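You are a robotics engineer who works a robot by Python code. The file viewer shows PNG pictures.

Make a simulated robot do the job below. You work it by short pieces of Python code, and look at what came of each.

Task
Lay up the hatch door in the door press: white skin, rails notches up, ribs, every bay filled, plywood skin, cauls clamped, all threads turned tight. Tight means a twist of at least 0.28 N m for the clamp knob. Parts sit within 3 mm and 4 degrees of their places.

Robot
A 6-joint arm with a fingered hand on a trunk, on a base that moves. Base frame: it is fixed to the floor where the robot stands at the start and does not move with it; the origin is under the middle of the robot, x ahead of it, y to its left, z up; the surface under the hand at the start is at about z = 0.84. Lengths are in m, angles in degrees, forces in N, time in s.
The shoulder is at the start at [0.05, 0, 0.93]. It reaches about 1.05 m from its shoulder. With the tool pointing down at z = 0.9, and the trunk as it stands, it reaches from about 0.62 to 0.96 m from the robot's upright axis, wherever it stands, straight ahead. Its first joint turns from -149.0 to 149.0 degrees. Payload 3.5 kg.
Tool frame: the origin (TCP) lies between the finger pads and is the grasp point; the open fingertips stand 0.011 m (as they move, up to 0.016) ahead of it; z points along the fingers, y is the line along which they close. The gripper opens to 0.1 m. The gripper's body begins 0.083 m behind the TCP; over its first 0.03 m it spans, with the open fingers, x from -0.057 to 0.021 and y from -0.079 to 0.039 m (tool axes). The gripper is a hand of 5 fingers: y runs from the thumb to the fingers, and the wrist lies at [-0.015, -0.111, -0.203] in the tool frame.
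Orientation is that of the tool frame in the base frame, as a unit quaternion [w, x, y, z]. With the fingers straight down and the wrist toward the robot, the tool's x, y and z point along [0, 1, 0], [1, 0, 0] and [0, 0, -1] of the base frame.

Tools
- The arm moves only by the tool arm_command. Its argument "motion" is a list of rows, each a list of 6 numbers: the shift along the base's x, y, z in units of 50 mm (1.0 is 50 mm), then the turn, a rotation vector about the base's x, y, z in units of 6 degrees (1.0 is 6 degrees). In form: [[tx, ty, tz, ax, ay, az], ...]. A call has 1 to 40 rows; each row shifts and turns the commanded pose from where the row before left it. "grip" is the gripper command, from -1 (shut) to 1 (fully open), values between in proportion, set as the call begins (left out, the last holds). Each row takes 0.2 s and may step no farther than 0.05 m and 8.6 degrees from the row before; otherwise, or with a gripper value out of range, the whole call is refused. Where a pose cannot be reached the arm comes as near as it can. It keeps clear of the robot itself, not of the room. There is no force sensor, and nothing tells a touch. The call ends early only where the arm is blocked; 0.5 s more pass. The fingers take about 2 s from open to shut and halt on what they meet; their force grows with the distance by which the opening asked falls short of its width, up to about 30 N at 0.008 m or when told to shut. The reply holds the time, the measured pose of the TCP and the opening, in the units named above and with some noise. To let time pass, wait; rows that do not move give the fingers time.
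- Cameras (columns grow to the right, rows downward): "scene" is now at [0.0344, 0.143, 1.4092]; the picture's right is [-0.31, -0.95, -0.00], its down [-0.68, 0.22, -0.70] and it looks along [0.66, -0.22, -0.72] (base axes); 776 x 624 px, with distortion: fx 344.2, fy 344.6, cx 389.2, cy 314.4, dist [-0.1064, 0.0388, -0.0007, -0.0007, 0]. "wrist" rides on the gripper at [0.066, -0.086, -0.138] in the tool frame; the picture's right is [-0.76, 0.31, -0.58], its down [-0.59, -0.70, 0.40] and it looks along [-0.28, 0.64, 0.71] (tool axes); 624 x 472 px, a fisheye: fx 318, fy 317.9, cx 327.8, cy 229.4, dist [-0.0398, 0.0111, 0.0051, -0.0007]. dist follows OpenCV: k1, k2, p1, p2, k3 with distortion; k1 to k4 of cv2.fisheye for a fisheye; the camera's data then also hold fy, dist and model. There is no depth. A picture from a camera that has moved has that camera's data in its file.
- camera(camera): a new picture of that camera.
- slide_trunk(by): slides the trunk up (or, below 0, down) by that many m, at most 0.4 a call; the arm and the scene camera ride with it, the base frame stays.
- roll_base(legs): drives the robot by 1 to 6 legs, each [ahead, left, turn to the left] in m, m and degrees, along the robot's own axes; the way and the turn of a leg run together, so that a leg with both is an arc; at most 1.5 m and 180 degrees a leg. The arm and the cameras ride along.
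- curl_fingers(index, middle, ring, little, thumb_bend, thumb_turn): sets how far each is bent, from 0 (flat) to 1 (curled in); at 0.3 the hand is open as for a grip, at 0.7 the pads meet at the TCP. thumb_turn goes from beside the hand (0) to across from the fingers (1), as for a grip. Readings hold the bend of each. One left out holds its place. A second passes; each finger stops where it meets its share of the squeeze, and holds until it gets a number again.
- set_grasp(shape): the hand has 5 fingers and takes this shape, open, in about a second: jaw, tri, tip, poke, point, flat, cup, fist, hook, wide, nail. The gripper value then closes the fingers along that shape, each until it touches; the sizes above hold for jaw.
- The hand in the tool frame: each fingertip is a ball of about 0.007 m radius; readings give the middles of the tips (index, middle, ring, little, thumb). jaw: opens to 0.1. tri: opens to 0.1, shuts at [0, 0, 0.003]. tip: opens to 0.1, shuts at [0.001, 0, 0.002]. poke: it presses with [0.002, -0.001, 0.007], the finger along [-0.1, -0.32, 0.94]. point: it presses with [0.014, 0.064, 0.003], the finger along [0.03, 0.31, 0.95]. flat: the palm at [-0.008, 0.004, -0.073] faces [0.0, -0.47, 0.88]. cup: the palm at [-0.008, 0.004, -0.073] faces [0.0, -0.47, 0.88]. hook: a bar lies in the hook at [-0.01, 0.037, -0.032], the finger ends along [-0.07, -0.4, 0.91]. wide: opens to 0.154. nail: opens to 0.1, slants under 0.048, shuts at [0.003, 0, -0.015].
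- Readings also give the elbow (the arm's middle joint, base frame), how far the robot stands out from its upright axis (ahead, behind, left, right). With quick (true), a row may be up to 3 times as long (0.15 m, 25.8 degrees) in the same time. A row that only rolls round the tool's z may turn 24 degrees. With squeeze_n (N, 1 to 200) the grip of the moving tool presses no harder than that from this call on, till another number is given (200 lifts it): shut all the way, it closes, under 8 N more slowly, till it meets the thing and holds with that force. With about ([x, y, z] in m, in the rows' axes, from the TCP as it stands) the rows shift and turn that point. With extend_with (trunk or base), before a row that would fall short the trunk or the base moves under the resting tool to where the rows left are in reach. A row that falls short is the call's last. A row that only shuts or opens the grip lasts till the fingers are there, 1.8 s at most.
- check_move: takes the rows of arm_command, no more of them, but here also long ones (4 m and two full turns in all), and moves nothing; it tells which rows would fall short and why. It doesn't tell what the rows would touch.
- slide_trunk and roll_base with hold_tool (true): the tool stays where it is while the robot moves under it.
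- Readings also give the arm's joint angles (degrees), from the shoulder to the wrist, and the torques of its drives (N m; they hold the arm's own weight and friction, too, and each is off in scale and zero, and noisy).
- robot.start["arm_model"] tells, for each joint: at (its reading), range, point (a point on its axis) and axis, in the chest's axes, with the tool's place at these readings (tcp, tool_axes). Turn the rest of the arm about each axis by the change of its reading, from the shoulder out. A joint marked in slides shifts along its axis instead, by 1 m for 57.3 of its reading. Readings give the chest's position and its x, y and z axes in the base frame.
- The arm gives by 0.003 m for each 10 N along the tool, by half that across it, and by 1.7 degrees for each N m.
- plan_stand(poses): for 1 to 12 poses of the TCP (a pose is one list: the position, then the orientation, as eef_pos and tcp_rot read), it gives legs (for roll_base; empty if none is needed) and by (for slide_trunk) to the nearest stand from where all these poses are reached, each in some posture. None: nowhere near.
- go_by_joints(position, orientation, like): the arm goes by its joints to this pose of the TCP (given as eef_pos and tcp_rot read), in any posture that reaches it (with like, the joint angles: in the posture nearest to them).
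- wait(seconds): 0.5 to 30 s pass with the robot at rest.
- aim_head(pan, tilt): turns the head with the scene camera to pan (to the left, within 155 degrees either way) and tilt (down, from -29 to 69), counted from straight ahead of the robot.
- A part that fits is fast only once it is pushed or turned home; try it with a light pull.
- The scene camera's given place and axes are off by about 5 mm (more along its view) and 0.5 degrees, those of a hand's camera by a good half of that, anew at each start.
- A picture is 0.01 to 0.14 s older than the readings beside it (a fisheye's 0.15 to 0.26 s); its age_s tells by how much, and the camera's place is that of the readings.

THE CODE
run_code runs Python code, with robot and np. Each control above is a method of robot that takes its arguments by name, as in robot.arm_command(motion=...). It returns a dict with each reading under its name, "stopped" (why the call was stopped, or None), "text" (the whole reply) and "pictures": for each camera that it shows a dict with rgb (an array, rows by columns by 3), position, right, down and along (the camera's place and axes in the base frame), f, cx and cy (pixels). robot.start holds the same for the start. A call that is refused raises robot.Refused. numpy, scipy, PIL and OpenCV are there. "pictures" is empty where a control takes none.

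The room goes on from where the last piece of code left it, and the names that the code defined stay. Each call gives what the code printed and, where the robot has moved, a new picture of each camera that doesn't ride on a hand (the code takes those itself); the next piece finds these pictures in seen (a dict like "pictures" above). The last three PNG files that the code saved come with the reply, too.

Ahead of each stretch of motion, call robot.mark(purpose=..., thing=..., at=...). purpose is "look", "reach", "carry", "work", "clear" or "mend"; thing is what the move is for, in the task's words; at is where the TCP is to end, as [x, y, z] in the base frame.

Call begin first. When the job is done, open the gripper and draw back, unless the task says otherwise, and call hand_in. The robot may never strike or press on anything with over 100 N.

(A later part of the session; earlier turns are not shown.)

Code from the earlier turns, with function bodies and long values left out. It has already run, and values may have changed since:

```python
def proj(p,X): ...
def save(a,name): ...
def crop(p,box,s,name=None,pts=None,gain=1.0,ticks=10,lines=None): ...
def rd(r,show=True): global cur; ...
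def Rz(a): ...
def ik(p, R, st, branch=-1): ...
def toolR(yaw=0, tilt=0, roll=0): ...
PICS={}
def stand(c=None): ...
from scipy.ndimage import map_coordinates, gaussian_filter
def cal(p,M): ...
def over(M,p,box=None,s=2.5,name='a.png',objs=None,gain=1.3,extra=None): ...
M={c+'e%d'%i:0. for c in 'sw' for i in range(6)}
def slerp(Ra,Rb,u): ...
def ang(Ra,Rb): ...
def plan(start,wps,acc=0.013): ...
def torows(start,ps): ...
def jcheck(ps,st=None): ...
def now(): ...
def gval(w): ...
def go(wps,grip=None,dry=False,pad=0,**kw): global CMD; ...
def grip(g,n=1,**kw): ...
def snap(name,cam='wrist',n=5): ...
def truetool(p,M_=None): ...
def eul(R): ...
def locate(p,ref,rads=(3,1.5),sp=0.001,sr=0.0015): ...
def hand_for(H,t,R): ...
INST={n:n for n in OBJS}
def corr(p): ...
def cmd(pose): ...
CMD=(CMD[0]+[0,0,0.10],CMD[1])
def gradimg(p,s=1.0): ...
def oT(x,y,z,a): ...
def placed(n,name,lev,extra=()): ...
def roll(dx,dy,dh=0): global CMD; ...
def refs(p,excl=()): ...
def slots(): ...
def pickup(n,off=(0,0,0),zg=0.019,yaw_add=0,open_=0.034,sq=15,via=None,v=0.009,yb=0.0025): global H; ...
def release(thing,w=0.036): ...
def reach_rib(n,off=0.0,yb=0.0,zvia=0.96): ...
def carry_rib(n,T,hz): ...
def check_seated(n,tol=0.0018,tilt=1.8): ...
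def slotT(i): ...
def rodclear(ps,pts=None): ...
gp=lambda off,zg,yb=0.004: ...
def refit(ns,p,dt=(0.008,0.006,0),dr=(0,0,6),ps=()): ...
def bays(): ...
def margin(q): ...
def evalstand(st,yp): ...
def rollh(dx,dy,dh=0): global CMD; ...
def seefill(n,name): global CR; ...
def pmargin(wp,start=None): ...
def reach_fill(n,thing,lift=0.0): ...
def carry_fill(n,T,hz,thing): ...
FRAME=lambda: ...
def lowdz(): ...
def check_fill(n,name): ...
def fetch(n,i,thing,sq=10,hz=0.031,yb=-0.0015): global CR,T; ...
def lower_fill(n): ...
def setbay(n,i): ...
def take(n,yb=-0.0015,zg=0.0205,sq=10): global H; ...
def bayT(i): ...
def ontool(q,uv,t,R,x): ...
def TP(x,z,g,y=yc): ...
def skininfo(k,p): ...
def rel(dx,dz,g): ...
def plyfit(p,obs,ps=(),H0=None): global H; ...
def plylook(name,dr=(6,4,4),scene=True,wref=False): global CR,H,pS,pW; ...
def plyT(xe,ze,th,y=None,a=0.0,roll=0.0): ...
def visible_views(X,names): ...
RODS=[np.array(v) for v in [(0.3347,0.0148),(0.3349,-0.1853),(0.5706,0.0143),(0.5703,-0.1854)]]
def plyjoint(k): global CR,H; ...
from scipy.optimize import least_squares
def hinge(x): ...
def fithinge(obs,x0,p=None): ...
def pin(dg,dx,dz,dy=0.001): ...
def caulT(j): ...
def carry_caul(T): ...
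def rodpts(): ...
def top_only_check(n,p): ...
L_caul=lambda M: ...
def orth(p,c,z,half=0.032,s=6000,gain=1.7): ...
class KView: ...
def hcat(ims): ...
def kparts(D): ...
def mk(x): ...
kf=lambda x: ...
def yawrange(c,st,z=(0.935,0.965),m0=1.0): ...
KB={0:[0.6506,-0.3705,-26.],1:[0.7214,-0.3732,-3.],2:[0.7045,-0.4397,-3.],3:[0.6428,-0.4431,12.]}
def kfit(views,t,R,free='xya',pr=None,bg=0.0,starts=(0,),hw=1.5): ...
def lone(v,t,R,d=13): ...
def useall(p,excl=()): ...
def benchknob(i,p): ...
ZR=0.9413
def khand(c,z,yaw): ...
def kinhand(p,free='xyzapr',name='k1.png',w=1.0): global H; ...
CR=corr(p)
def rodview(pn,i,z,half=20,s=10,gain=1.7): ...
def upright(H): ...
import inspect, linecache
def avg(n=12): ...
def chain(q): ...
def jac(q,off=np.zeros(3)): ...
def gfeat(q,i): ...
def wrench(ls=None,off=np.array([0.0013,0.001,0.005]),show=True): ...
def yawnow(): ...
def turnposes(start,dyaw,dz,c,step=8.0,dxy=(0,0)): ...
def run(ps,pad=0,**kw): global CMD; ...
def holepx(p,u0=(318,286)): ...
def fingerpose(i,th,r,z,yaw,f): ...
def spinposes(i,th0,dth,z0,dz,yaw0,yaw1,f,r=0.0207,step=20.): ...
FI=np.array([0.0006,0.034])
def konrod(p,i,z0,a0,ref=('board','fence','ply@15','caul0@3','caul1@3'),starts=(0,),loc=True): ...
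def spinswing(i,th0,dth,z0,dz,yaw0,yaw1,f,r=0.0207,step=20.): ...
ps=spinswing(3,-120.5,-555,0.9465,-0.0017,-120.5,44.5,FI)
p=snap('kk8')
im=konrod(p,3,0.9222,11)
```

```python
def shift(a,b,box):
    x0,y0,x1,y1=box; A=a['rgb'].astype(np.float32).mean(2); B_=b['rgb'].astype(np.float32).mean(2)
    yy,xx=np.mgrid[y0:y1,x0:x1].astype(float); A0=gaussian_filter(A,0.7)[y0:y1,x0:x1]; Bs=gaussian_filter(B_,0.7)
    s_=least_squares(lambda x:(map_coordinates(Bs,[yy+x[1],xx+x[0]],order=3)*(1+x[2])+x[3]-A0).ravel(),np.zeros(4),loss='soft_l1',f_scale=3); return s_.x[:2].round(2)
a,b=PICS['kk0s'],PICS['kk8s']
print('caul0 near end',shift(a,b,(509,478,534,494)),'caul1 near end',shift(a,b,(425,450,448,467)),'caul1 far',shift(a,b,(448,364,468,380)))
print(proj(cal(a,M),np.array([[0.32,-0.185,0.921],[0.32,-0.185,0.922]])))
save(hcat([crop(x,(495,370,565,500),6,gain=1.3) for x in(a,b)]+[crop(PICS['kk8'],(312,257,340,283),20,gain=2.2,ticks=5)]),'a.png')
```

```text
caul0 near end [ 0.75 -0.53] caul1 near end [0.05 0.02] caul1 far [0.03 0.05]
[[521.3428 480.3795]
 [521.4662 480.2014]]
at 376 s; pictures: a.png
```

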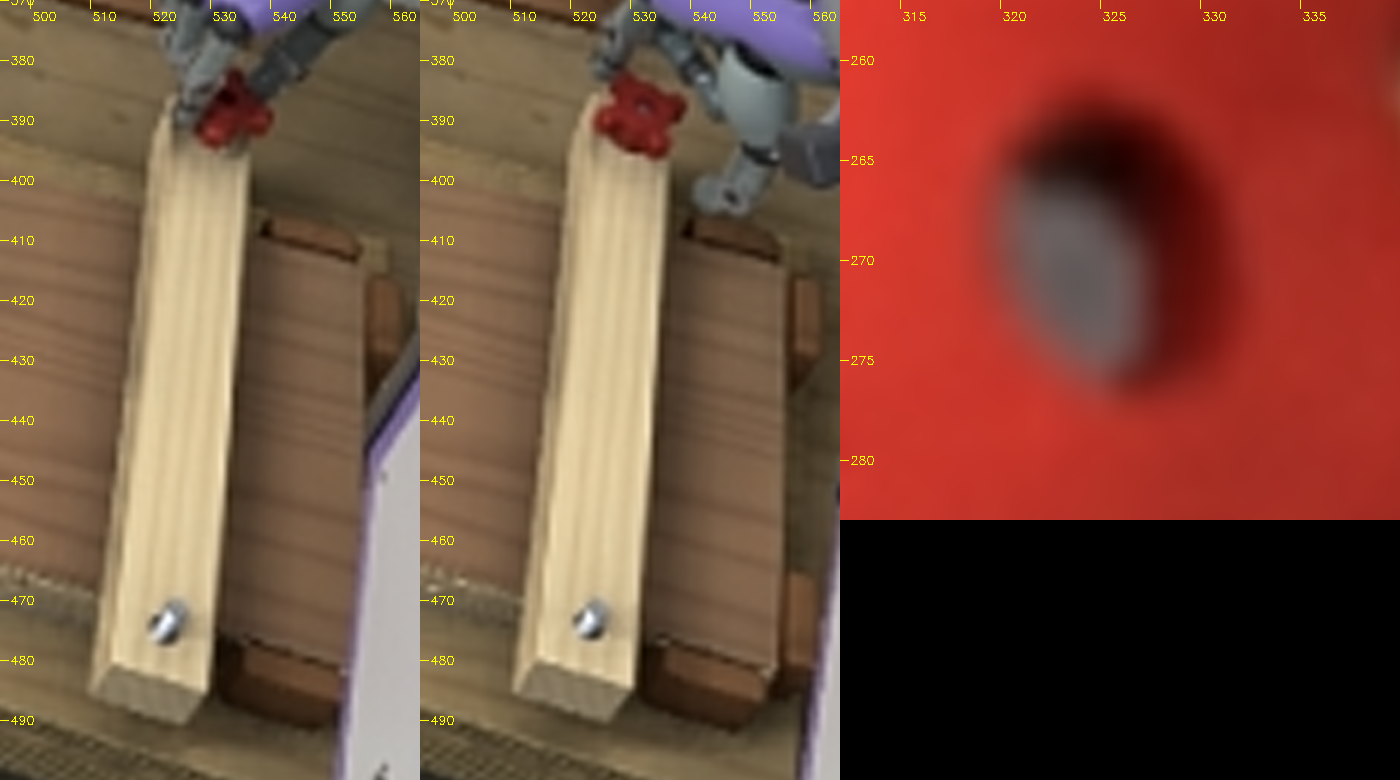

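```python
FI=np.array([0.0002,0.0345])
ps=spinposes(3,44.5,115,0.9448,0.0002,44.5,44.5,FI,r=0.0198,step=18)
print(len(ps),min(margin(q) for q in jcheck(ps)[0]))
robot.mark(purpose="mend",thing="clamp knob",at=[float(x) for x in ps[-1][0]])
run(ps,pad=2)
p=snap('kk9'); s=snap('kk9s','scene',10); a=PICS['kk0s']
print('caul0 near end',shift(a,s,(509,478,534,494)),'caul1 near end',shift(a,s,(425,450,448,467)))
im=konrod(p,3,0.9222,100); save(hcat([im,crop(s,(495,370,565,500),6,gain=1.3)]),'a.png')
```

```text
8 7.799501183707398
t 379.1 rows 10 tcp [ 0.525  -0.2049  0.9421] err mm [-0.9 -2.4 -2.9] deg [-0.1   0.09 -0.45] eef-cam [ 0.1 -1.   0.1] w 0.0439 
   q [10.1, 82.9, 0.0, 2.0, 33.1, -63.5, -64.1] tq [-1.44, 14.21, -0.49, 8.43, 1.42, 3.43, -0.16] bend [0.55, 0.91, 0.93, 0.96, 0.5, 1.0]
   tips [0.0001, 0.0244, 0.0039] [0.0001, -0.0341, 0.0028] yaw 44.49
   F [-13.7  -1.3   1.2] Mz 0.10 +-0.09
caul0 near end [ 0.1  -0.23] caul1 near end [ 0.02 -0.22]
kk9 off mm [-1.5  1.7 -1.8 -5.7  0.9 -6.4]
   knob on rod 3 z 0.9350 side -1.9 bearing 113.04 cost 156
at 380 s; pictures: scene, a.png
```

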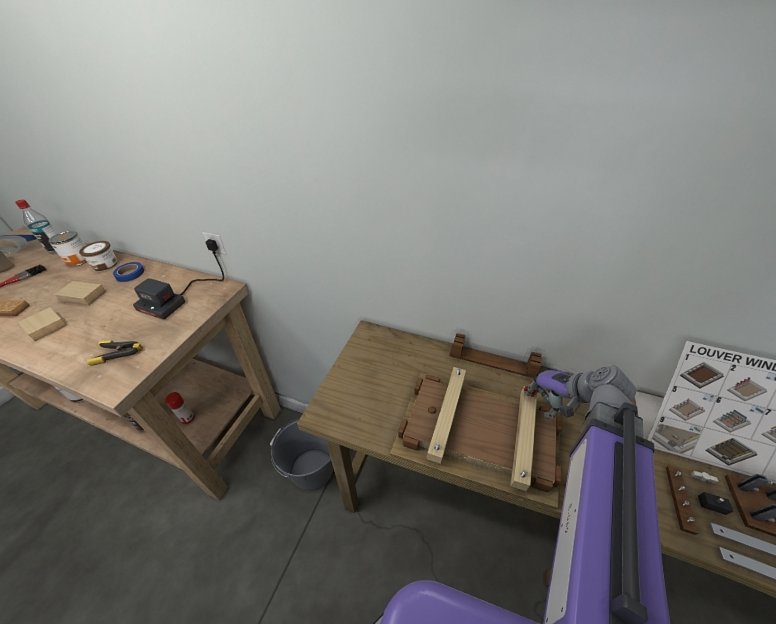

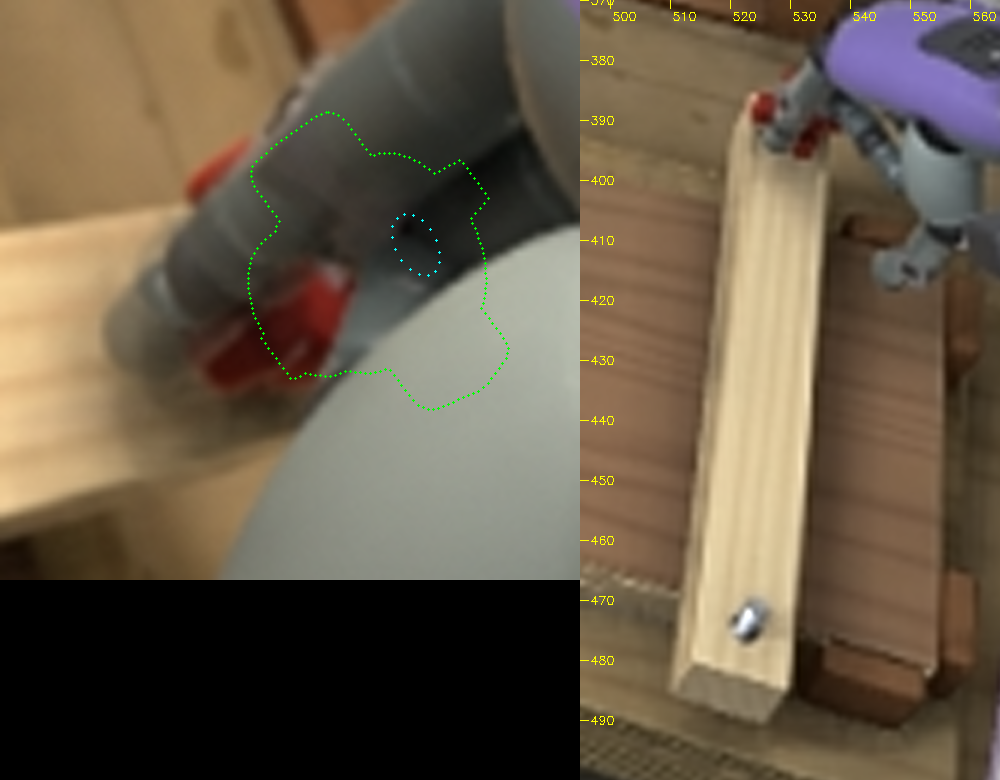

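```python
print(cur['time_s'],CMD[0],yawnow())
def borezoom(n,u0,g=4):
    p=PICS[n]; u=holepx(p,u0); o=crop(p,(int(u[0])-11,int(u[1])-11,int(u[0])+11,int(u[1])+11),16,gain=1,ticks=0).astype(float)
    b=np.clip(o[...,2:3]*g,0,255).repeat(3,2); return np.vstack([np.clip(o*2.2,0,255),b])
save(hcat([borezoom('kk2',(317,284),6),borezoom('kk6',(316,284),8),borezoom('kk7',(326,268),8),borezoom('kk8',(325,269),4)]),'a.png')
save(crop(PICS['kk9'],(280,170,420,310),6,gain=1.8),'b.png')
```

```text
379.1 [ 0.5259 -0.2024  0.945 ] 44.49
at 380 s; pictures: a.png, b.png
```

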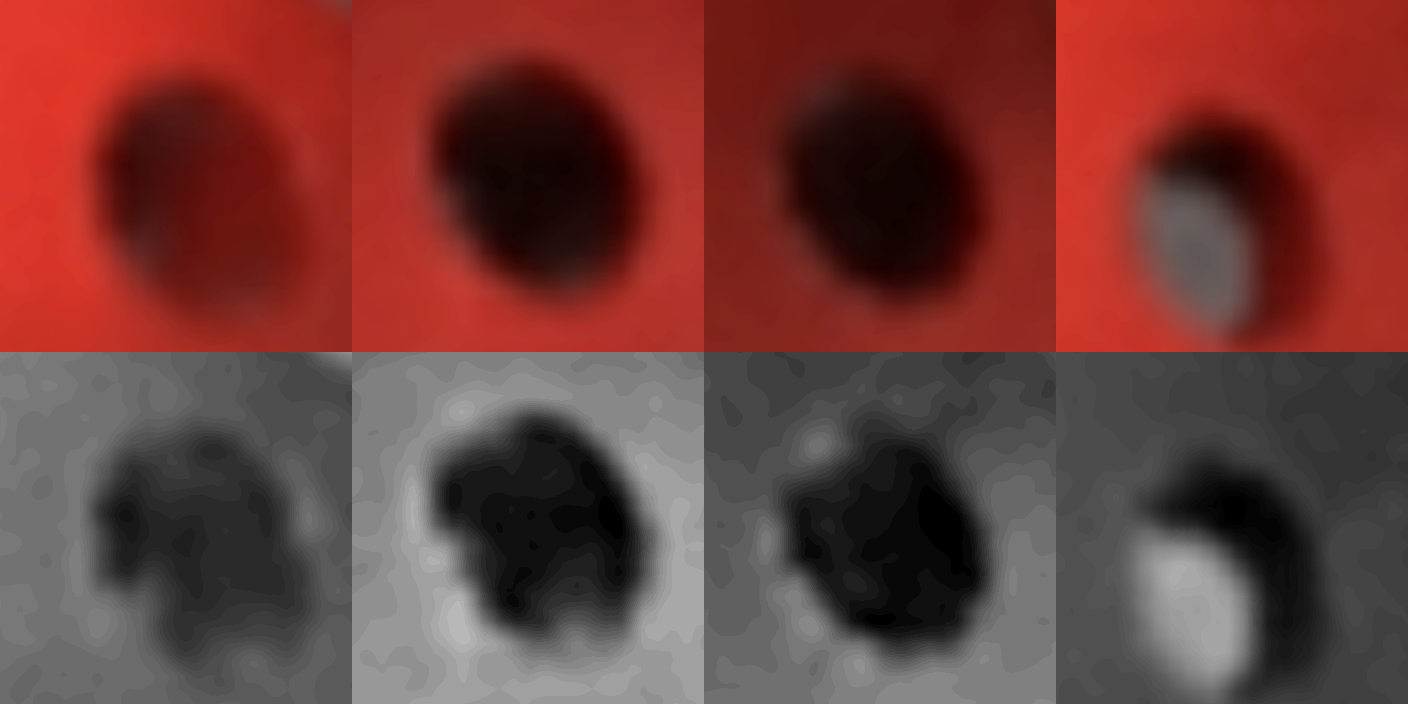

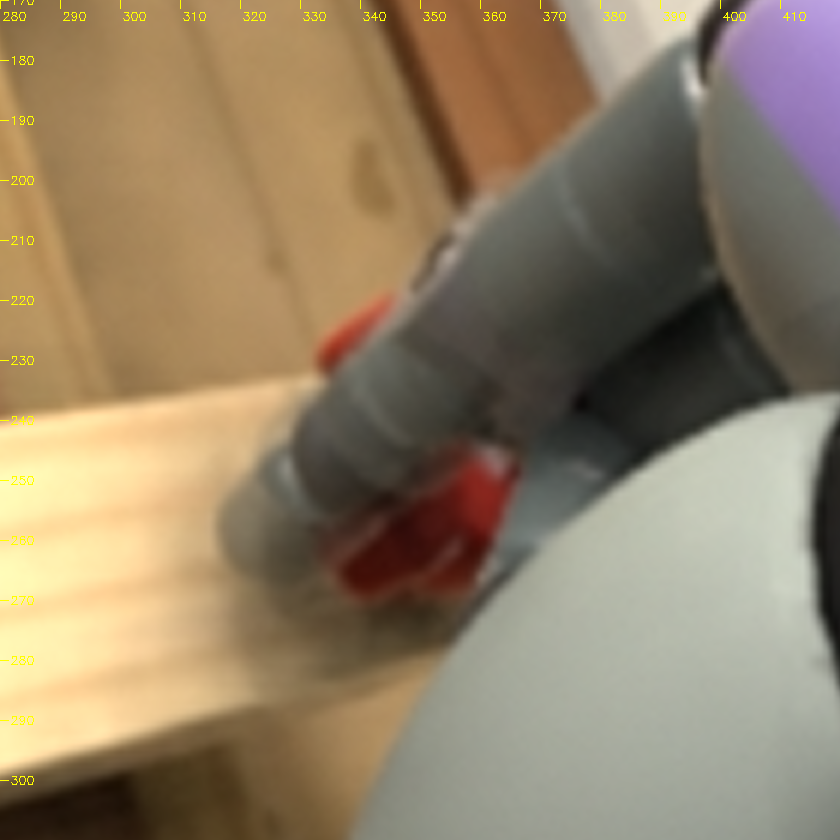

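```python
print(KB,CR[0])
i=1; Rg=toolR(-48,0,10); pg=np.array([KB[i][0],KB[i][1],0.8585])-Rg@[0.0007,-0.0012,0]
pre=cmd((pg+[-0.005,0,0.036],Rg))
wp=[(CMD[0]+[-0.004,-0.001,0.028],CMD[1],0.015,0.012),(np.array([0.60,-0.28,0.985]),toolR(5,0,4),0.04,0.05),(pre[0]+[-0.015,0.01,0.035],pre[1],0.04,0.02),(pre[0],pre[1],0.02)]
print(pmargin(wp))
if pmargin(wp)[0]>1:
    robot.mark(purpose="reach",thing="clamp knob",at=[float(x) for x in pg])
    go(wp,grip=gval(0.040),pad=2)
    p=snap('kb1'); s=snap('kb1s','scene',8); t,R,im=benchknob(1,p); save(hcat([im,p['rgb']]),'a.png')
    print('caul0 near end',shift(PICS['kk0s'],s,(509,478,534,494)),'caul1',shift(PICS['kk0s'],s,(425,450,448,467)))
    crop(s,(500,340,640,440),7,'b.png',gain=1.3)
```

```text
{0: [np.float64(0.6506914503743428), np.float64(-0.3717466510280359), np.float64(-25.23)], 1: [np.float64(0.721547107916961), np.float64(-0.37413945482530386), np.float64(-0.71)], 2: [0.7045, -0.4397, -3.0], 3: [np.float64(0.6430874415103345), np.float64(-0.44388001137336164), np.float64(8.17)]} [-0.0015  0.0019  0.004 ]
(np.float64(7.0796913034593345), np.float64(0.0034550047874188916), 17)
t 383.7 rows 19 tcp [ 0.7185 -0.3766  0.8955] err mm [ 3.2 -3.  -2.9] deg [ 0.02  0.28 -0.58] eef-cam [-0.2  0.5 -1.7] w 0.0404 
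   q [10.8, 80.2, 0.0, 11.2, -20.2, -46.8, 50.2] tq [-1.14, 14.65, -0.44, -7.83, -0.56, 1.21, -0.02] bend [0.53, 0.91, 0.93, 0.96, 0.54, 1.0]
knob 1 [ 0.7223 -0.3762  0.8403] [-3.2  0.   0. ] 79
caul0 near end [ 0.01 -0.01] caul1 [-0.05 -0.1 ]
at 384 s; pictures: scene, a.png, b.png
```

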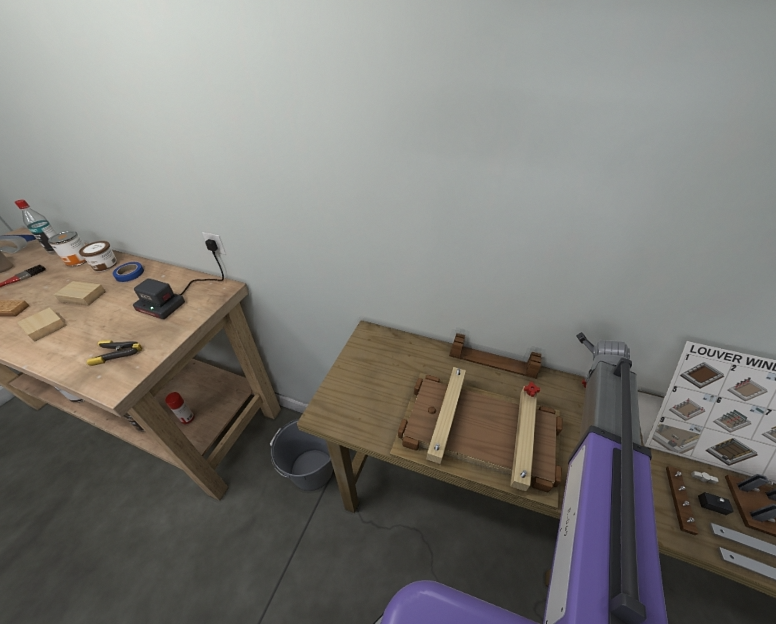

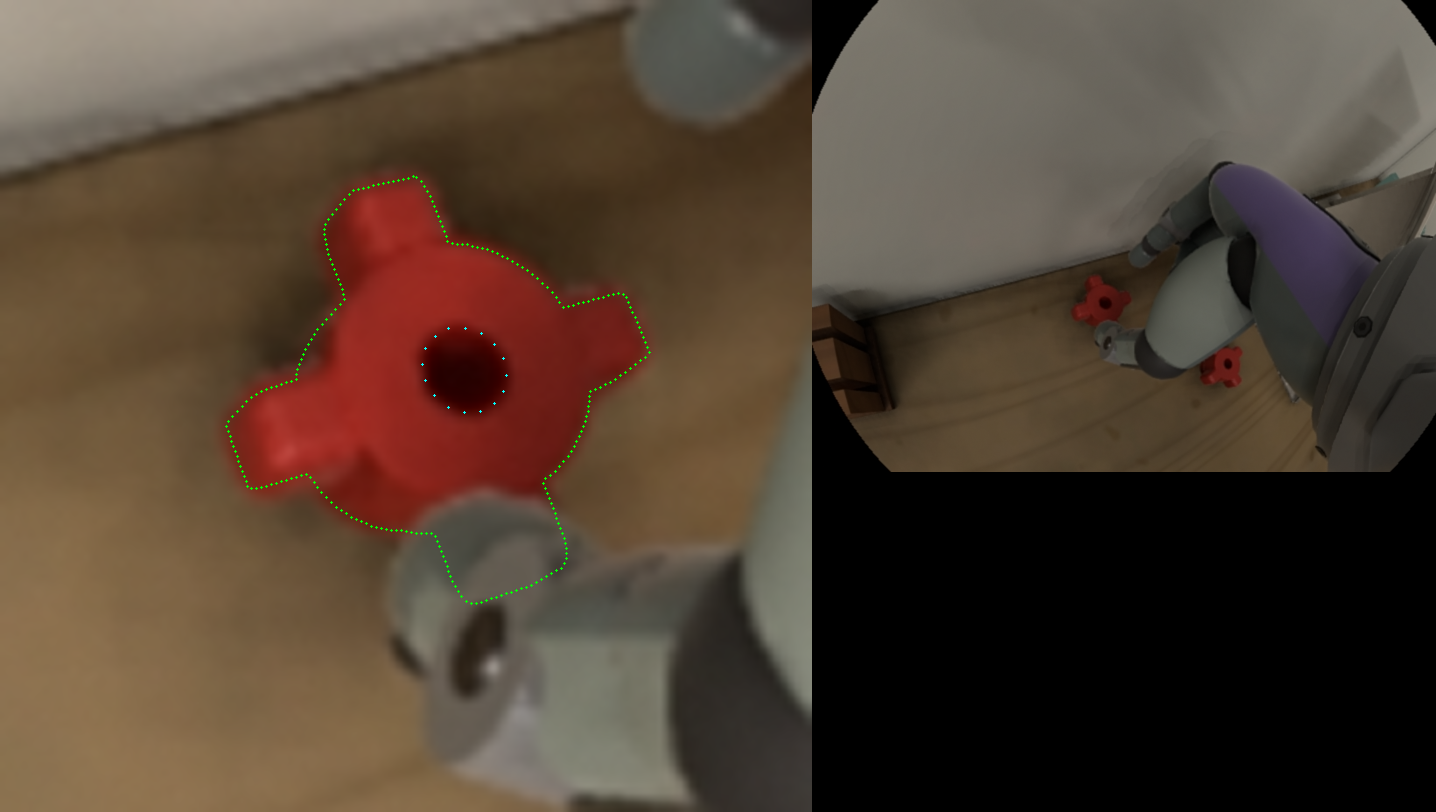

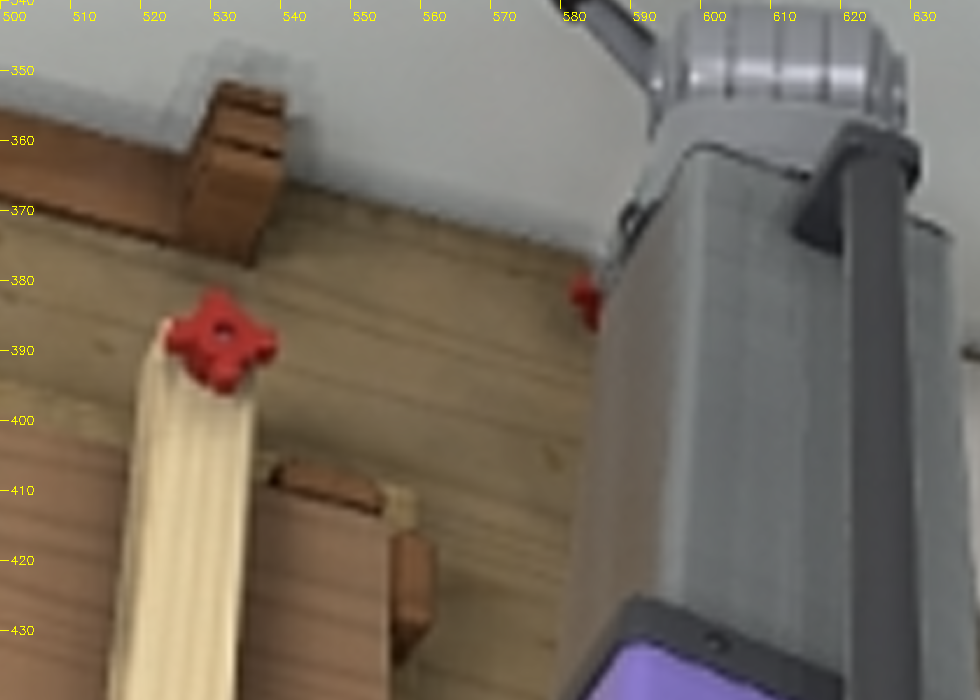

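```python
q=cal(p,M)
crop(q,(180,220,380,360),6,'a.png',gain=2,pts=[[x_,y_,0.8403] for x_ in(0.755,0.76,0.765,0.77) for y_ in np.arange(-0.40,-0.27,0.01)]);
print(corr(p), cur['fingertips'])
```

```text
(array([-0.0032,  0.003 ,  0.0029]), array([[ 0.9999, -0.0101, -0.005 ],
       [ 0.0101,  0.9999,  0.0004],
       [ 0.005 , -0.0004,  1.    ]])) [[-0.0006, 0.0269, 0.0039], [-0.0081, -0.0124, -0.0316], [-0.0236, -0.0163, -0.0416], [-0.033, -0.0154, -0.0479], [0.0, -0.0276, 0.0033]]
at 384 s; pictures: a.png
```

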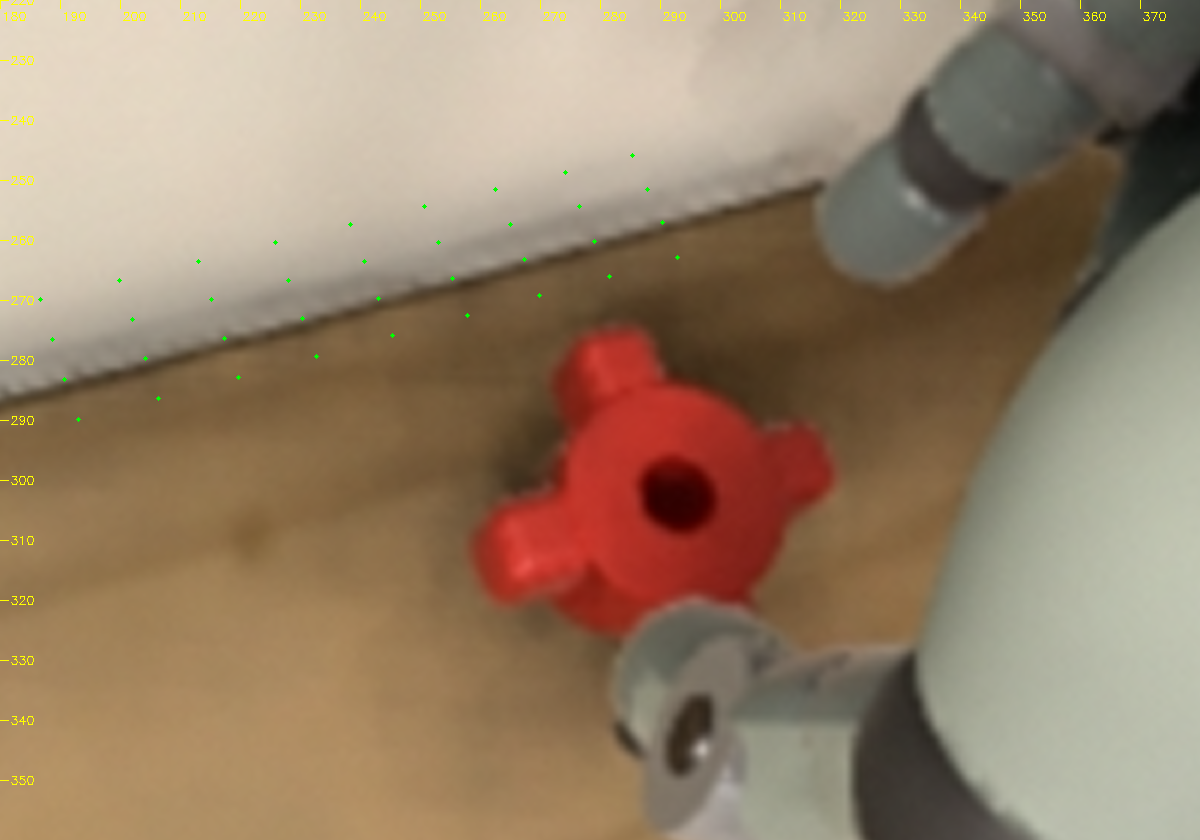

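```python
CR=corr(p); Rg=toolR(-49,0,10); pg=np.array([t[0],t[1],0.8555])-Rg@[0.0009,-0.0005,0.003]
g_=cmd((pg,Rg)); wp=[(g_[0]+[0,0,0.016],g_[1],0.012,0.006),(g_[0],g_[1],0.008)]
robot.mark(purpose="reach",thing="clamp knob",at=[float(x) for x in pg])
go(wp); wrench()
grip(-1,squeeze_n=15); wrench()
p=snap('kb1g'); tt,Rt=truetool(p); H=(Rt.T@(t-tt),Rt.T@R); print(H[0]); t,R=kinhand(p)
```

```text
t 385.0 rows 4 tcp [ 0.7212 -0.3756  0.8574] err mm [ 2.9 -1.1 -3.8] deg [-0.19  0.31 -0.45] eef-cam [-0.5 -0.3  0.8] w 0.0404 
   q [10.5, 77.2, 0.0, 11.7, -22.5, -44.1, 53.3] tq [-0.86, 14.86, -0.76, -8.74, -0.59, 1.17, -0.05] bend [0.53, 0.91, 0.93, 0.96, 0.54, 1.0]
   F [-0.5  0.5  0.3] Mz 0.05 +-0.09
t 386.4 rows 1 tcp [ 0.7212 -0.3755  0.8569] err mm [ 2.9 -1.  -4.3] deg [-0.19  0.32 -0.46] eef-cam [-0.5 -0.3  0.8] w 0.0197 
   q [10.5, 77.1, 0.0, 11.8, -22.6, -44.1, 53.3] tq [-1.26, 14.88, -1.04, -9.44, -0.61, 1.1, -0.09] bend [0.61, 0.93, 0.95, 0.98, 0.62, 1.0]
   tips [[0.0028, 0.0169, 0.0032], [-0.0074, -0.0139, -0.0363], [-0.0239, -0.0169, -0.0444], [-0.0332, -0.0172, -0.0522], [-0.0004, -0.0171, 0.0031]]
   F [-0.  0.  0.] Mz 0.02 +-0.09
[-0.0025  0.0011  0.0164]
knob foot [ 0.7223 -0.3748  0.8391] axis [ 0.018 -0.001  1.   ] bearing -2.4 cost 91 H [-0.0017  0.0001  0.0177] [45.9  8.2 -6.7]
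at 386 s; pictures: scene, k1.png
```

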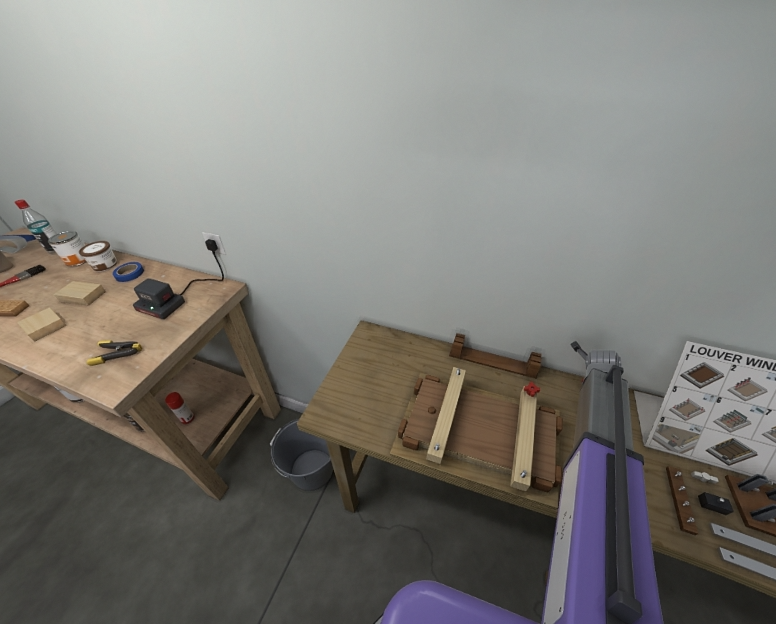

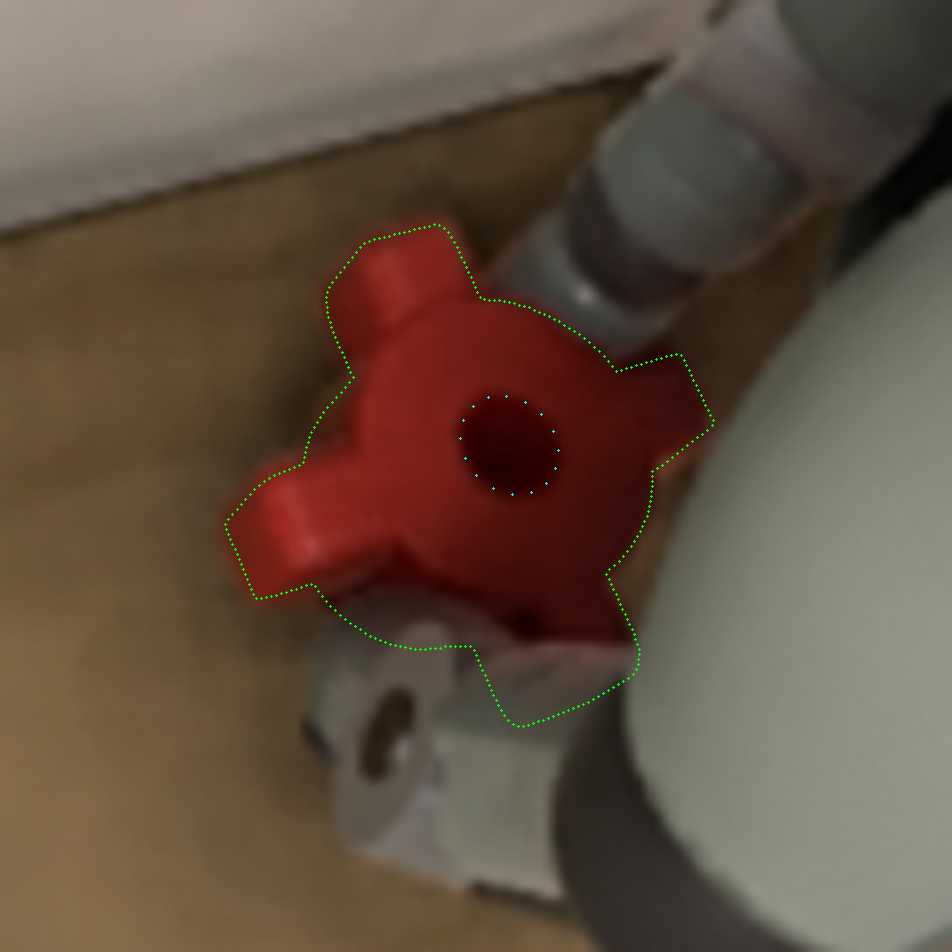

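```python
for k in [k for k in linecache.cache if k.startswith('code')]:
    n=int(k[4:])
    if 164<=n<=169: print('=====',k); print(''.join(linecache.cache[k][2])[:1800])
st=stand()
for rl in(10,0): print(rl,[(a,round(float(margin(ik(np.r_[RODS[2],0.955],toolR(a,0,rl),st,-1))),1)) for a in (170,160,150,140,130,120,60,30,20,0,-90,-100,-110,-120)])
```

```text
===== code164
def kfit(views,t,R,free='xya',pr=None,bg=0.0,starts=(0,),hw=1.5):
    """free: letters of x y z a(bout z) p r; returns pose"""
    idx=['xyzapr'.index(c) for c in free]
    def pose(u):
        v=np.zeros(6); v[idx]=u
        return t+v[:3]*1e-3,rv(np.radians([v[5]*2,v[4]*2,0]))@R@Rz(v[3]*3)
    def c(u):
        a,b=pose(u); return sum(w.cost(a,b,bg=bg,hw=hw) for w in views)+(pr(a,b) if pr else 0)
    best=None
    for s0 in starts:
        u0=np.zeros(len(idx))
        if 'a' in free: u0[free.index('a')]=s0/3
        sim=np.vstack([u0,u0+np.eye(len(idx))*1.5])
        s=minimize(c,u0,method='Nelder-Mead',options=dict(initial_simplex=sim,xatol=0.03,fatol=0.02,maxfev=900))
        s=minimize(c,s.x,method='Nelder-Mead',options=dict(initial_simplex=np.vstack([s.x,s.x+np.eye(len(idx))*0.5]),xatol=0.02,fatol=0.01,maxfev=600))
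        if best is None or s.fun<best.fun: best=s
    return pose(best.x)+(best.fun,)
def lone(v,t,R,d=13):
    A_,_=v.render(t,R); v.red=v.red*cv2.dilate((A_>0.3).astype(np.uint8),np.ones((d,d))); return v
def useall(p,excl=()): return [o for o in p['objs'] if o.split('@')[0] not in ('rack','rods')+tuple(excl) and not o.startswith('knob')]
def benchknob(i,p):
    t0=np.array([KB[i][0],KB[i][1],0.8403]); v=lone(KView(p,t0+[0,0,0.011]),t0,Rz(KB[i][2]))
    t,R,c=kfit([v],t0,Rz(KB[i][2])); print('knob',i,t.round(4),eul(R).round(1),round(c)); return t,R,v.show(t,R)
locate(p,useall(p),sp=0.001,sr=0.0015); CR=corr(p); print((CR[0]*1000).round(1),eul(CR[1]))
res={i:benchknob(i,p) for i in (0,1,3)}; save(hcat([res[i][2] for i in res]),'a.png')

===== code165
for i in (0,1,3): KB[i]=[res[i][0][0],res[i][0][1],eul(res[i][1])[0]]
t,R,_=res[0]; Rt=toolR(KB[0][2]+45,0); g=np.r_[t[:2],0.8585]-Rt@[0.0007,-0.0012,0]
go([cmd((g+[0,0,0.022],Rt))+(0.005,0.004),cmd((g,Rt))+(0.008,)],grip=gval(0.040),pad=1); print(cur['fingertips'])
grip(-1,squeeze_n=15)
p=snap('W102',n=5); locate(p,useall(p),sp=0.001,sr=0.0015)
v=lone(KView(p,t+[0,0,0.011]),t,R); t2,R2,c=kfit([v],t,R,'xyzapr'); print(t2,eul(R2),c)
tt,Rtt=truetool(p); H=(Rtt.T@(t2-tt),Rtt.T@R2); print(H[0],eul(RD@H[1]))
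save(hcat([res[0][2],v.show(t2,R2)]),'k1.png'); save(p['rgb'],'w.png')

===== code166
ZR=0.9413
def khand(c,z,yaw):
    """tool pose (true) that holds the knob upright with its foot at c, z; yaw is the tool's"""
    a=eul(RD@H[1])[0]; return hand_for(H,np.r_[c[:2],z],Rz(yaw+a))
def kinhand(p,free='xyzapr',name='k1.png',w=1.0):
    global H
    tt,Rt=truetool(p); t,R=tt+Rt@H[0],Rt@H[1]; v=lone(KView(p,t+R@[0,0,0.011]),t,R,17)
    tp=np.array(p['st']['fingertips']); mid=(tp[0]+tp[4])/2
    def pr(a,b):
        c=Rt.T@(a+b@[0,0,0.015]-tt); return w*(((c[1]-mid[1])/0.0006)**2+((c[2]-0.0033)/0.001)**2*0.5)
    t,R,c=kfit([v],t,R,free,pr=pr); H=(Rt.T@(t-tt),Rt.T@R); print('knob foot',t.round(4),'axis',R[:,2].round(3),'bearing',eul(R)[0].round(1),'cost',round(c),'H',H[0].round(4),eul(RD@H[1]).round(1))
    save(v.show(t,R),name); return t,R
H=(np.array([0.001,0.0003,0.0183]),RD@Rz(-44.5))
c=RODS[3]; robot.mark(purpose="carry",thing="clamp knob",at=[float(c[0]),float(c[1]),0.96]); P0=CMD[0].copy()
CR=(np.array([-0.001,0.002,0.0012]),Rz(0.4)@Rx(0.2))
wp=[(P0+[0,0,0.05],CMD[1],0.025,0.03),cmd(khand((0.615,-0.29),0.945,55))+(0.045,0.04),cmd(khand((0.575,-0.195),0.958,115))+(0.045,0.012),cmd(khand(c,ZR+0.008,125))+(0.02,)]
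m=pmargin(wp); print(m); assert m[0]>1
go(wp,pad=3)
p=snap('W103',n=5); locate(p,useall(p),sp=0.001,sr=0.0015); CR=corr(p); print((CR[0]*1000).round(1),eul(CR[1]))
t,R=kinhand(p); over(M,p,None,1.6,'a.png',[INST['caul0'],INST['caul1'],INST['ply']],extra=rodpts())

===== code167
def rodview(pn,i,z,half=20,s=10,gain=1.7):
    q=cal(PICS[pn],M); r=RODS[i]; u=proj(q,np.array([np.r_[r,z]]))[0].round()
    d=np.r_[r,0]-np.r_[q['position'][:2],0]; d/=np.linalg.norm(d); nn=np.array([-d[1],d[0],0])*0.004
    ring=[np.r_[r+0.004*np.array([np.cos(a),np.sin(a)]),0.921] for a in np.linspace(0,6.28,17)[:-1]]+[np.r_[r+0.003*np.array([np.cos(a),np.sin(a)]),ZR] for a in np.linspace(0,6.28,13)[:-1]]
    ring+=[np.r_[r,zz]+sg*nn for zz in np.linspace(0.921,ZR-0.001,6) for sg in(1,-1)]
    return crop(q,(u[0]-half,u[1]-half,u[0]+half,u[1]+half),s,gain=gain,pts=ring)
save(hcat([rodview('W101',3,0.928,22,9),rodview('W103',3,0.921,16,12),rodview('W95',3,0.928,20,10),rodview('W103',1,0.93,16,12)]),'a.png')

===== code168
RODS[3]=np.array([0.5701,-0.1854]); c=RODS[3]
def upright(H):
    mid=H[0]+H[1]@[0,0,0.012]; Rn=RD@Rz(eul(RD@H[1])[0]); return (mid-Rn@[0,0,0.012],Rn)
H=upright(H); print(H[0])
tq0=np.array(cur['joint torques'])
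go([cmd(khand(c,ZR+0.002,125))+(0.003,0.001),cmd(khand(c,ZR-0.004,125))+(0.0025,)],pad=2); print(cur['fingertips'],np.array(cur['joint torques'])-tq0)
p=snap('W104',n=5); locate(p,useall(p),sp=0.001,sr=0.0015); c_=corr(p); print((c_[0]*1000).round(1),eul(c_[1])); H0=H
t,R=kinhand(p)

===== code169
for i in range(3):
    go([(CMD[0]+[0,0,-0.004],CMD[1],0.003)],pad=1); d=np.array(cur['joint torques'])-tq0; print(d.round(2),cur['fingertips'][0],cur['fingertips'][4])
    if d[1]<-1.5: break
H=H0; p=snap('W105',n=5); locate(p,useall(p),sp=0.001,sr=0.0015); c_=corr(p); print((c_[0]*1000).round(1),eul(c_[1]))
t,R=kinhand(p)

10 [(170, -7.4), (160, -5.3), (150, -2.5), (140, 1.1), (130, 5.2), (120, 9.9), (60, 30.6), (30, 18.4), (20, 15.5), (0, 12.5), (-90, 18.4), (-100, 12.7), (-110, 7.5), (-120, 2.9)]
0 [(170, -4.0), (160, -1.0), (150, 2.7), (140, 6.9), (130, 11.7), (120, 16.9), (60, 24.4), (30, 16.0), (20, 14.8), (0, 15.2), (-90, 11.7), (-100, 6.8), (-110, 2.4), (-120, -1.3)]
at 386 s; pictures: none, as the robot has not moved
```

```python
tt,Rt=truetool(p); mid=t+R@[0,0,0.012]; Ru=Rz(eul(R)[0]); H=(Rt.T@(mid-[0,0,0.012]-tt),Rt.T@Ru); AOFF=eul(Ru)[0]-(-49.5); print(H[0],AOFF)
def khand2(c,z,yaw): return hand_for(H,np.r_[c[:2],z],Rz(yaw+AOFF))
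c=RODS[2]; P0=CMD[0].copy()
CR=(np.array([-0.0015,0.0015,0.003]),Rz(0.5))
wp=[(P0+[-0.006,0,0.05],CMD[1],0.025,0.03),cmd(khand2((0.655,-0.25),0.965,5))+(0.045,0.05),cmd(khand2((0.578,0.0),0.962,125))+(0.045,0.012),cmd(khand2(c,ZR+0.008,135))+(0.02,)]
m=pmargin(wp); print(m); assert m[0]>1
robot.mark(purpose="carry",thing="clamp knob",at=[float(c[0]),float(c[1]),0.946])
go(wp,pad=3); wrench()
p=snap('kb1r'); locate(p,useall(p),sp=0.001,sr=0.002); CR=corr(p); print((CR[0]*1000).round(1),eul(CR[1]))
H1=H; t,R=kinhand(p); over(M,p,None,1.6,'a.png',[INST['caul0'],INST['caul1'],INST['ply']],extra=rodpts())
```

```text
[-0.0016  0.0003  0.0177] 47.09
(np.float64(1.7329746853567656), np.float64(0.02068236132658042), 27)
t 390.4 rows 30 tcp [ 0.6138 -0.1097  0.9806] err mm [  43.5 -126.3   10.5] deg [ -0.25  -0.26 -63.19] eef-cam [ 1.6  0.4 -0.1] w 0.0178 
   q [2.3, 87.6, 0.0, 11.2, 38.0, -86.7, -74.0] tq [-0.87, 14.38, -0.27, -2.05, 0.78, 0.31, -0.19] bend [0.63, 1.0, 1.0, 1.0, 0.61, 1.0]
   F [-0.6  0.1  0.1] Mz -0.06 +-0.08
kb1r off mm [-0.2 -0.8 -3.6  6.1  2.6 -7.9]
[-43.5 126.8  -7.2] [63.64 -0.06 -0.02]
knob foot [ 0.6103 -0.1093  0.9597] axis [0.022 0.011 1.   ] bearing 117.6 cost 59 H [ 0.0005 -0.0004  0.0179] [44.7  7.1 -5.5]
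at 390 s; pictures: scene, k1.png, a.png
```

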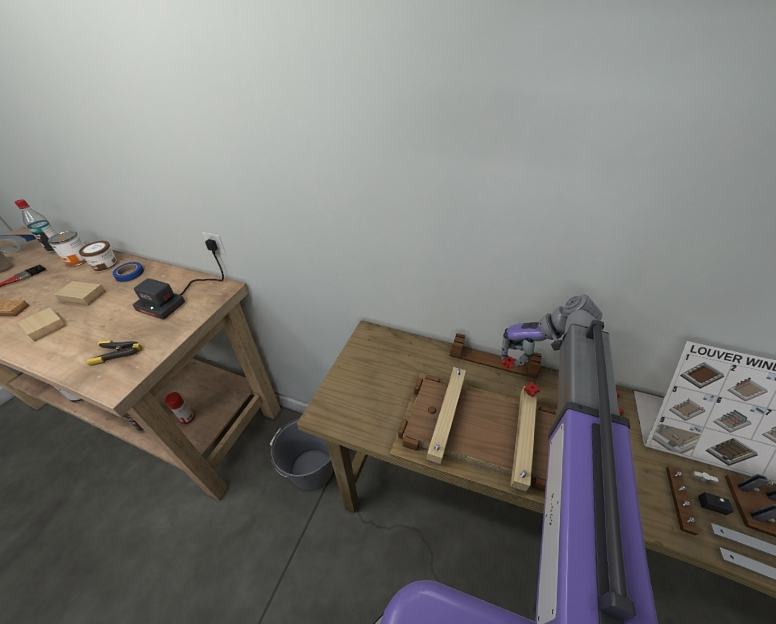

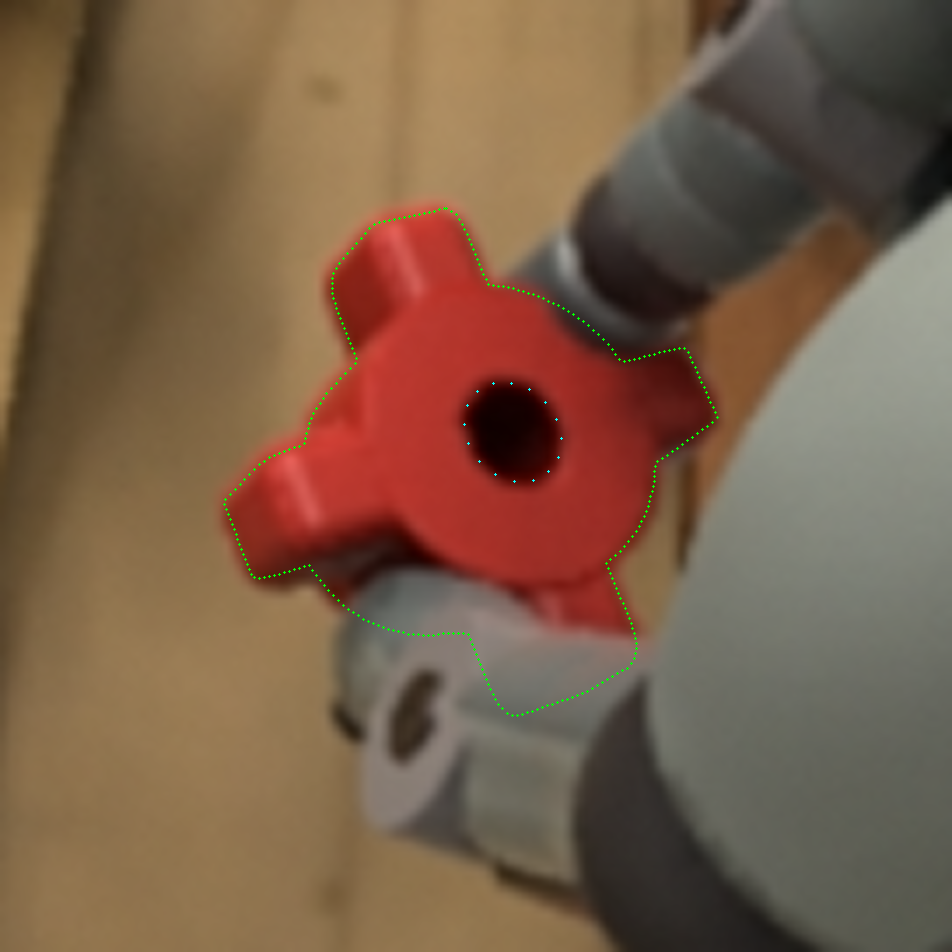

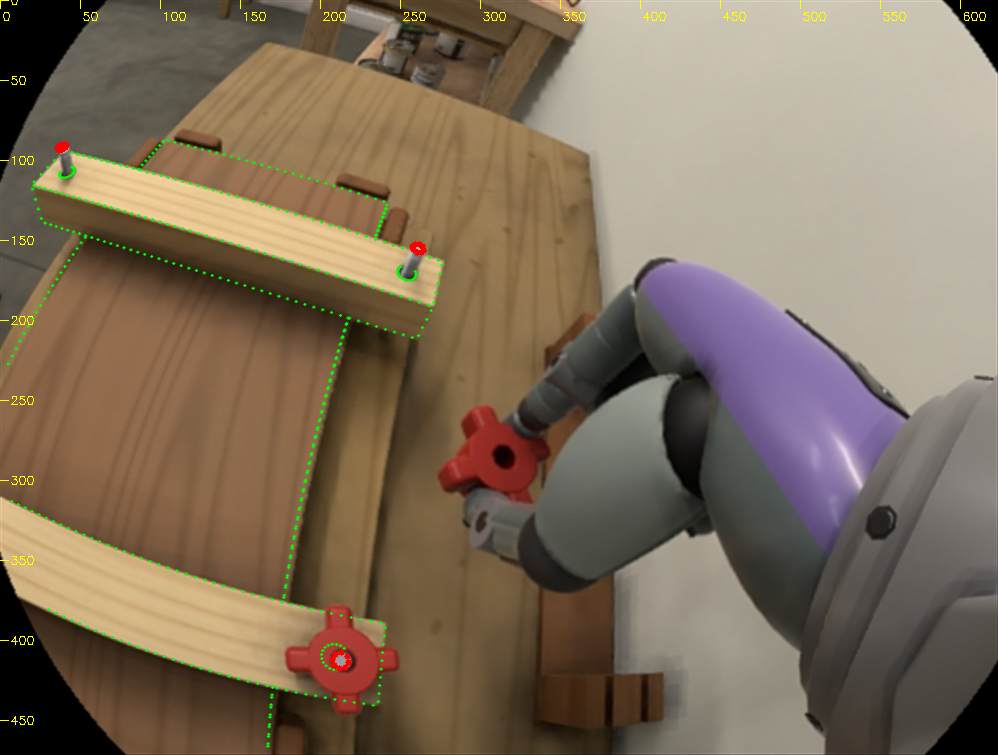

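```python
print({k:v for k,v in cur.items() if k not in('fingertips','bend')})
CRk=(np.array([-0.0015,0.0015,0.003]),Rz(0.5))
ps=plan((P0,g_[1]),wp); tt,Rt=truetool(p); tn,Rn=now()
for j,(a,b) in enumerate(ps):
    if 12<=j<=22: print(j,((a-tn)*1000).round(1),round(ang(b,Rn),2),ik(a,b,stand(),-1).round(1),np.round(np.linalg.norm(torows(ps[j-1],[ps[j]])[0][3:])*6,2))
CMDg=(tn+CRk[0],CRk[1]@Rn)
r=robot.check_move(motion=torows(CMDg,plan(CMDg,wp[2:]))); print(r['text'])
```

```text
{'stopped': None, 'time_s': 390.4, 'eef_pos': [0.6154, -0.1093, 0.9805], 'tcp_rot': [-0.083, 0.147, 0.986, 0.01], 'gripper_width': 0.0178, 'shape': 'tip', 'joint angles': [2.3, 87.6, 0.0, 11.2, 38.0, -86.7, -74.0], 'joint torques': [-0.87, 14.38, -0.27, -2.05, 0.78, 0.31, -0.19], 'elbow': [0.5289, -0.2263, 1.1827], 'out of reach, approached as far as the arm can': "row 18 (row 18: the arm would meet the robot's body; short by 0.016 m and 7.0 degrees)", "joints allow a turn about the tool's z of": [180.0, 0.0], 'trunk travel left (down, up)': [-0.703, 0.007], 'robot x, y, heading': [-0.0981, -0.2052, -0.0], 'stands out': [0.79, 0.333, 0.31, 0.31], 'chest position': [-0.0951, -0.2038, 1.2075], 'chest axes': [[1.0, -0.0001, -0.001], [0.0001, 1.0, -0.0007], [0.001, 0.0007, 1.0]], 'head pan, tilt': [20.0, 42.0]}
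12 [ 18.6 -70.4   4.3] 33.55 [  7.9  87.6   0.    8.5  34.8 -70.  -51. ] 8.22
13 [ 13.4 -53.2   4.1] 25.33 [  6.8  87.6   0.    9.1  36.4 -74.2 -57.1] 8.22
14 [  8.3 -35.9   3.9] 17.11 [  5.5  87.6   0.    9.7  37.5 -78.4 -62.8] 8.22
15 [  3.1 -18.6   3.7] 8.89 [  4.1  87.7   0.   10.3  38.1 -82.5 -68.2] 8.22
16 [-2.1 -1.3  3.5] 0.75 [  2.5  87.7   0.   11.   38.3 -86.6 -73.5] 8.22
17 [-7.2 15.9  3.3] 7.56 [  0.7  87.7   0.   11.6  38.2 -90.7 -78.5] 8.22
18 [-12.4  33.2   3.1] 15.78 [ -1.1  87.7   0.   12.3  37.7 -94.6 -83.5] 8.22
19 [-17.6  50.5   2.9] 24.0 [ -3.2  87.7   0.   12.9  36.9 -98.3 -88.4] 8.22
20 [-22.8  67.7   2.7] 32.22 [  -5.3   87.8    0.    13.6   35.8 -101.9  -93.4] 8.22
21 [-27.9  85.    2.5] 40.44 [  -7.6   87.8    0.    14.2   34.4 -105.4  -98.4] 8.22
22 [-32.8 101.4   2.3] 48.24 [  -9.8   87.8    0.    14.8   32.7 -108.5 -103.3] 7.8
would fall short: row 1, 2, 3, 4, 5, 6, 7, 8, 9, 10, 11 (row 1: the arm would meet the robot's body; short by 0.005 m and 2.0 degrees; another posture of the arm reaches the last pose; with extend_with the robot looks for a place from which the rows are in reach)
fingertips at the last pose, as now bent (base frame): [[0.56, 0.024, 0.965], [0.594, 0.015, 1.014], [0.608, 0.023, 1.018], [0.613, 0.032, 1.023], [0.584, 0.001, 0.965]]
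at 390 s; pictures: scene
```

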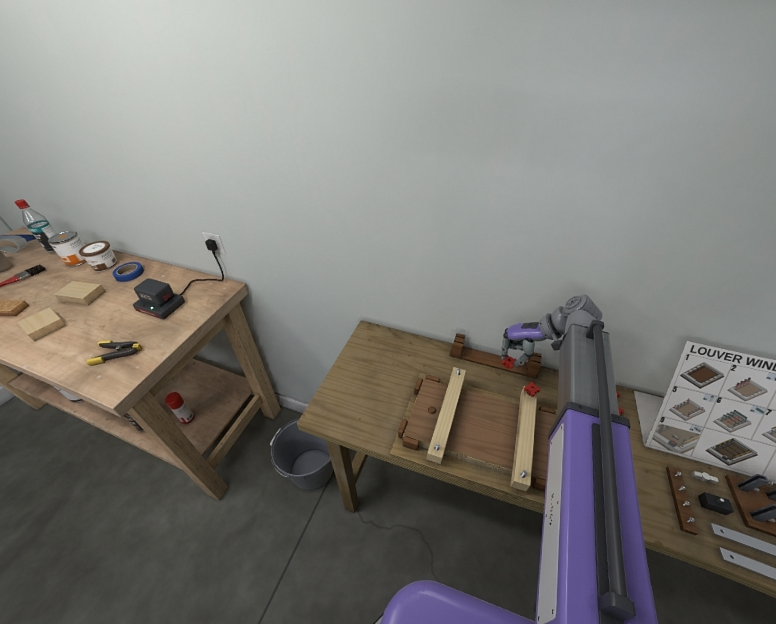

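```python
CMD=(ps[16][0]+0.1*(ps[17][0]-ps[16][0]),slerp(ps[16][1],ps[17][1],0.1)); CR=corr(p); print((CR[0]*1000).round(1),eul(CR[1]))
_rd=rd
def rd(r,show=True):
    r=_rd(r,show)
    for k in r:
        if k.startswith('out of reach'): print('SHORT',r[k]); raise RuntimeError('fell short')
    return r
def chk(poses,start=None):
    r=robot.check_move(motion=torows(start or CMD,poses)); return r['text'].split('\n')[0][:170]
for y_ in (70,66,60,50):
    print(y_,chk([cmd(khand2(RODS[2],0.955,y_)),cmd(khand2(RODS[2],0.927,y_))]))
for rl in (0,3,6):
    for y_ in(90,110,140): print(rl,y_,chk([cmd((np.r_[RODS[2],0.96],toolR(60,0,rl))),cmd((np.r_[RODS[2],0.945],toolR(y_,0,rl)))]))
print(chk([cmd(khand2(RODS[2],0.927,y_)) for y_ in (60,30,0,-30,-60,-90,-105,-120)]))
```

```text
[-2.6  0.8  6.8] [ 0.61 -0.06 -0.02]
70 every row is in reach
66 every row is in reach
60 every row is in reach
50 every row is in reach
0 90 every row is in reach
0 110 every row is in reach
0 140 every row is in reach
3 90 every row is in reach
3 110 every row is in reach
3 140 every row is in reach
6 90 every row is in reach
6 110 every row is in reach
6 140 every row is in reach
every row is in reach
at 390 s; pictures: scene
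```

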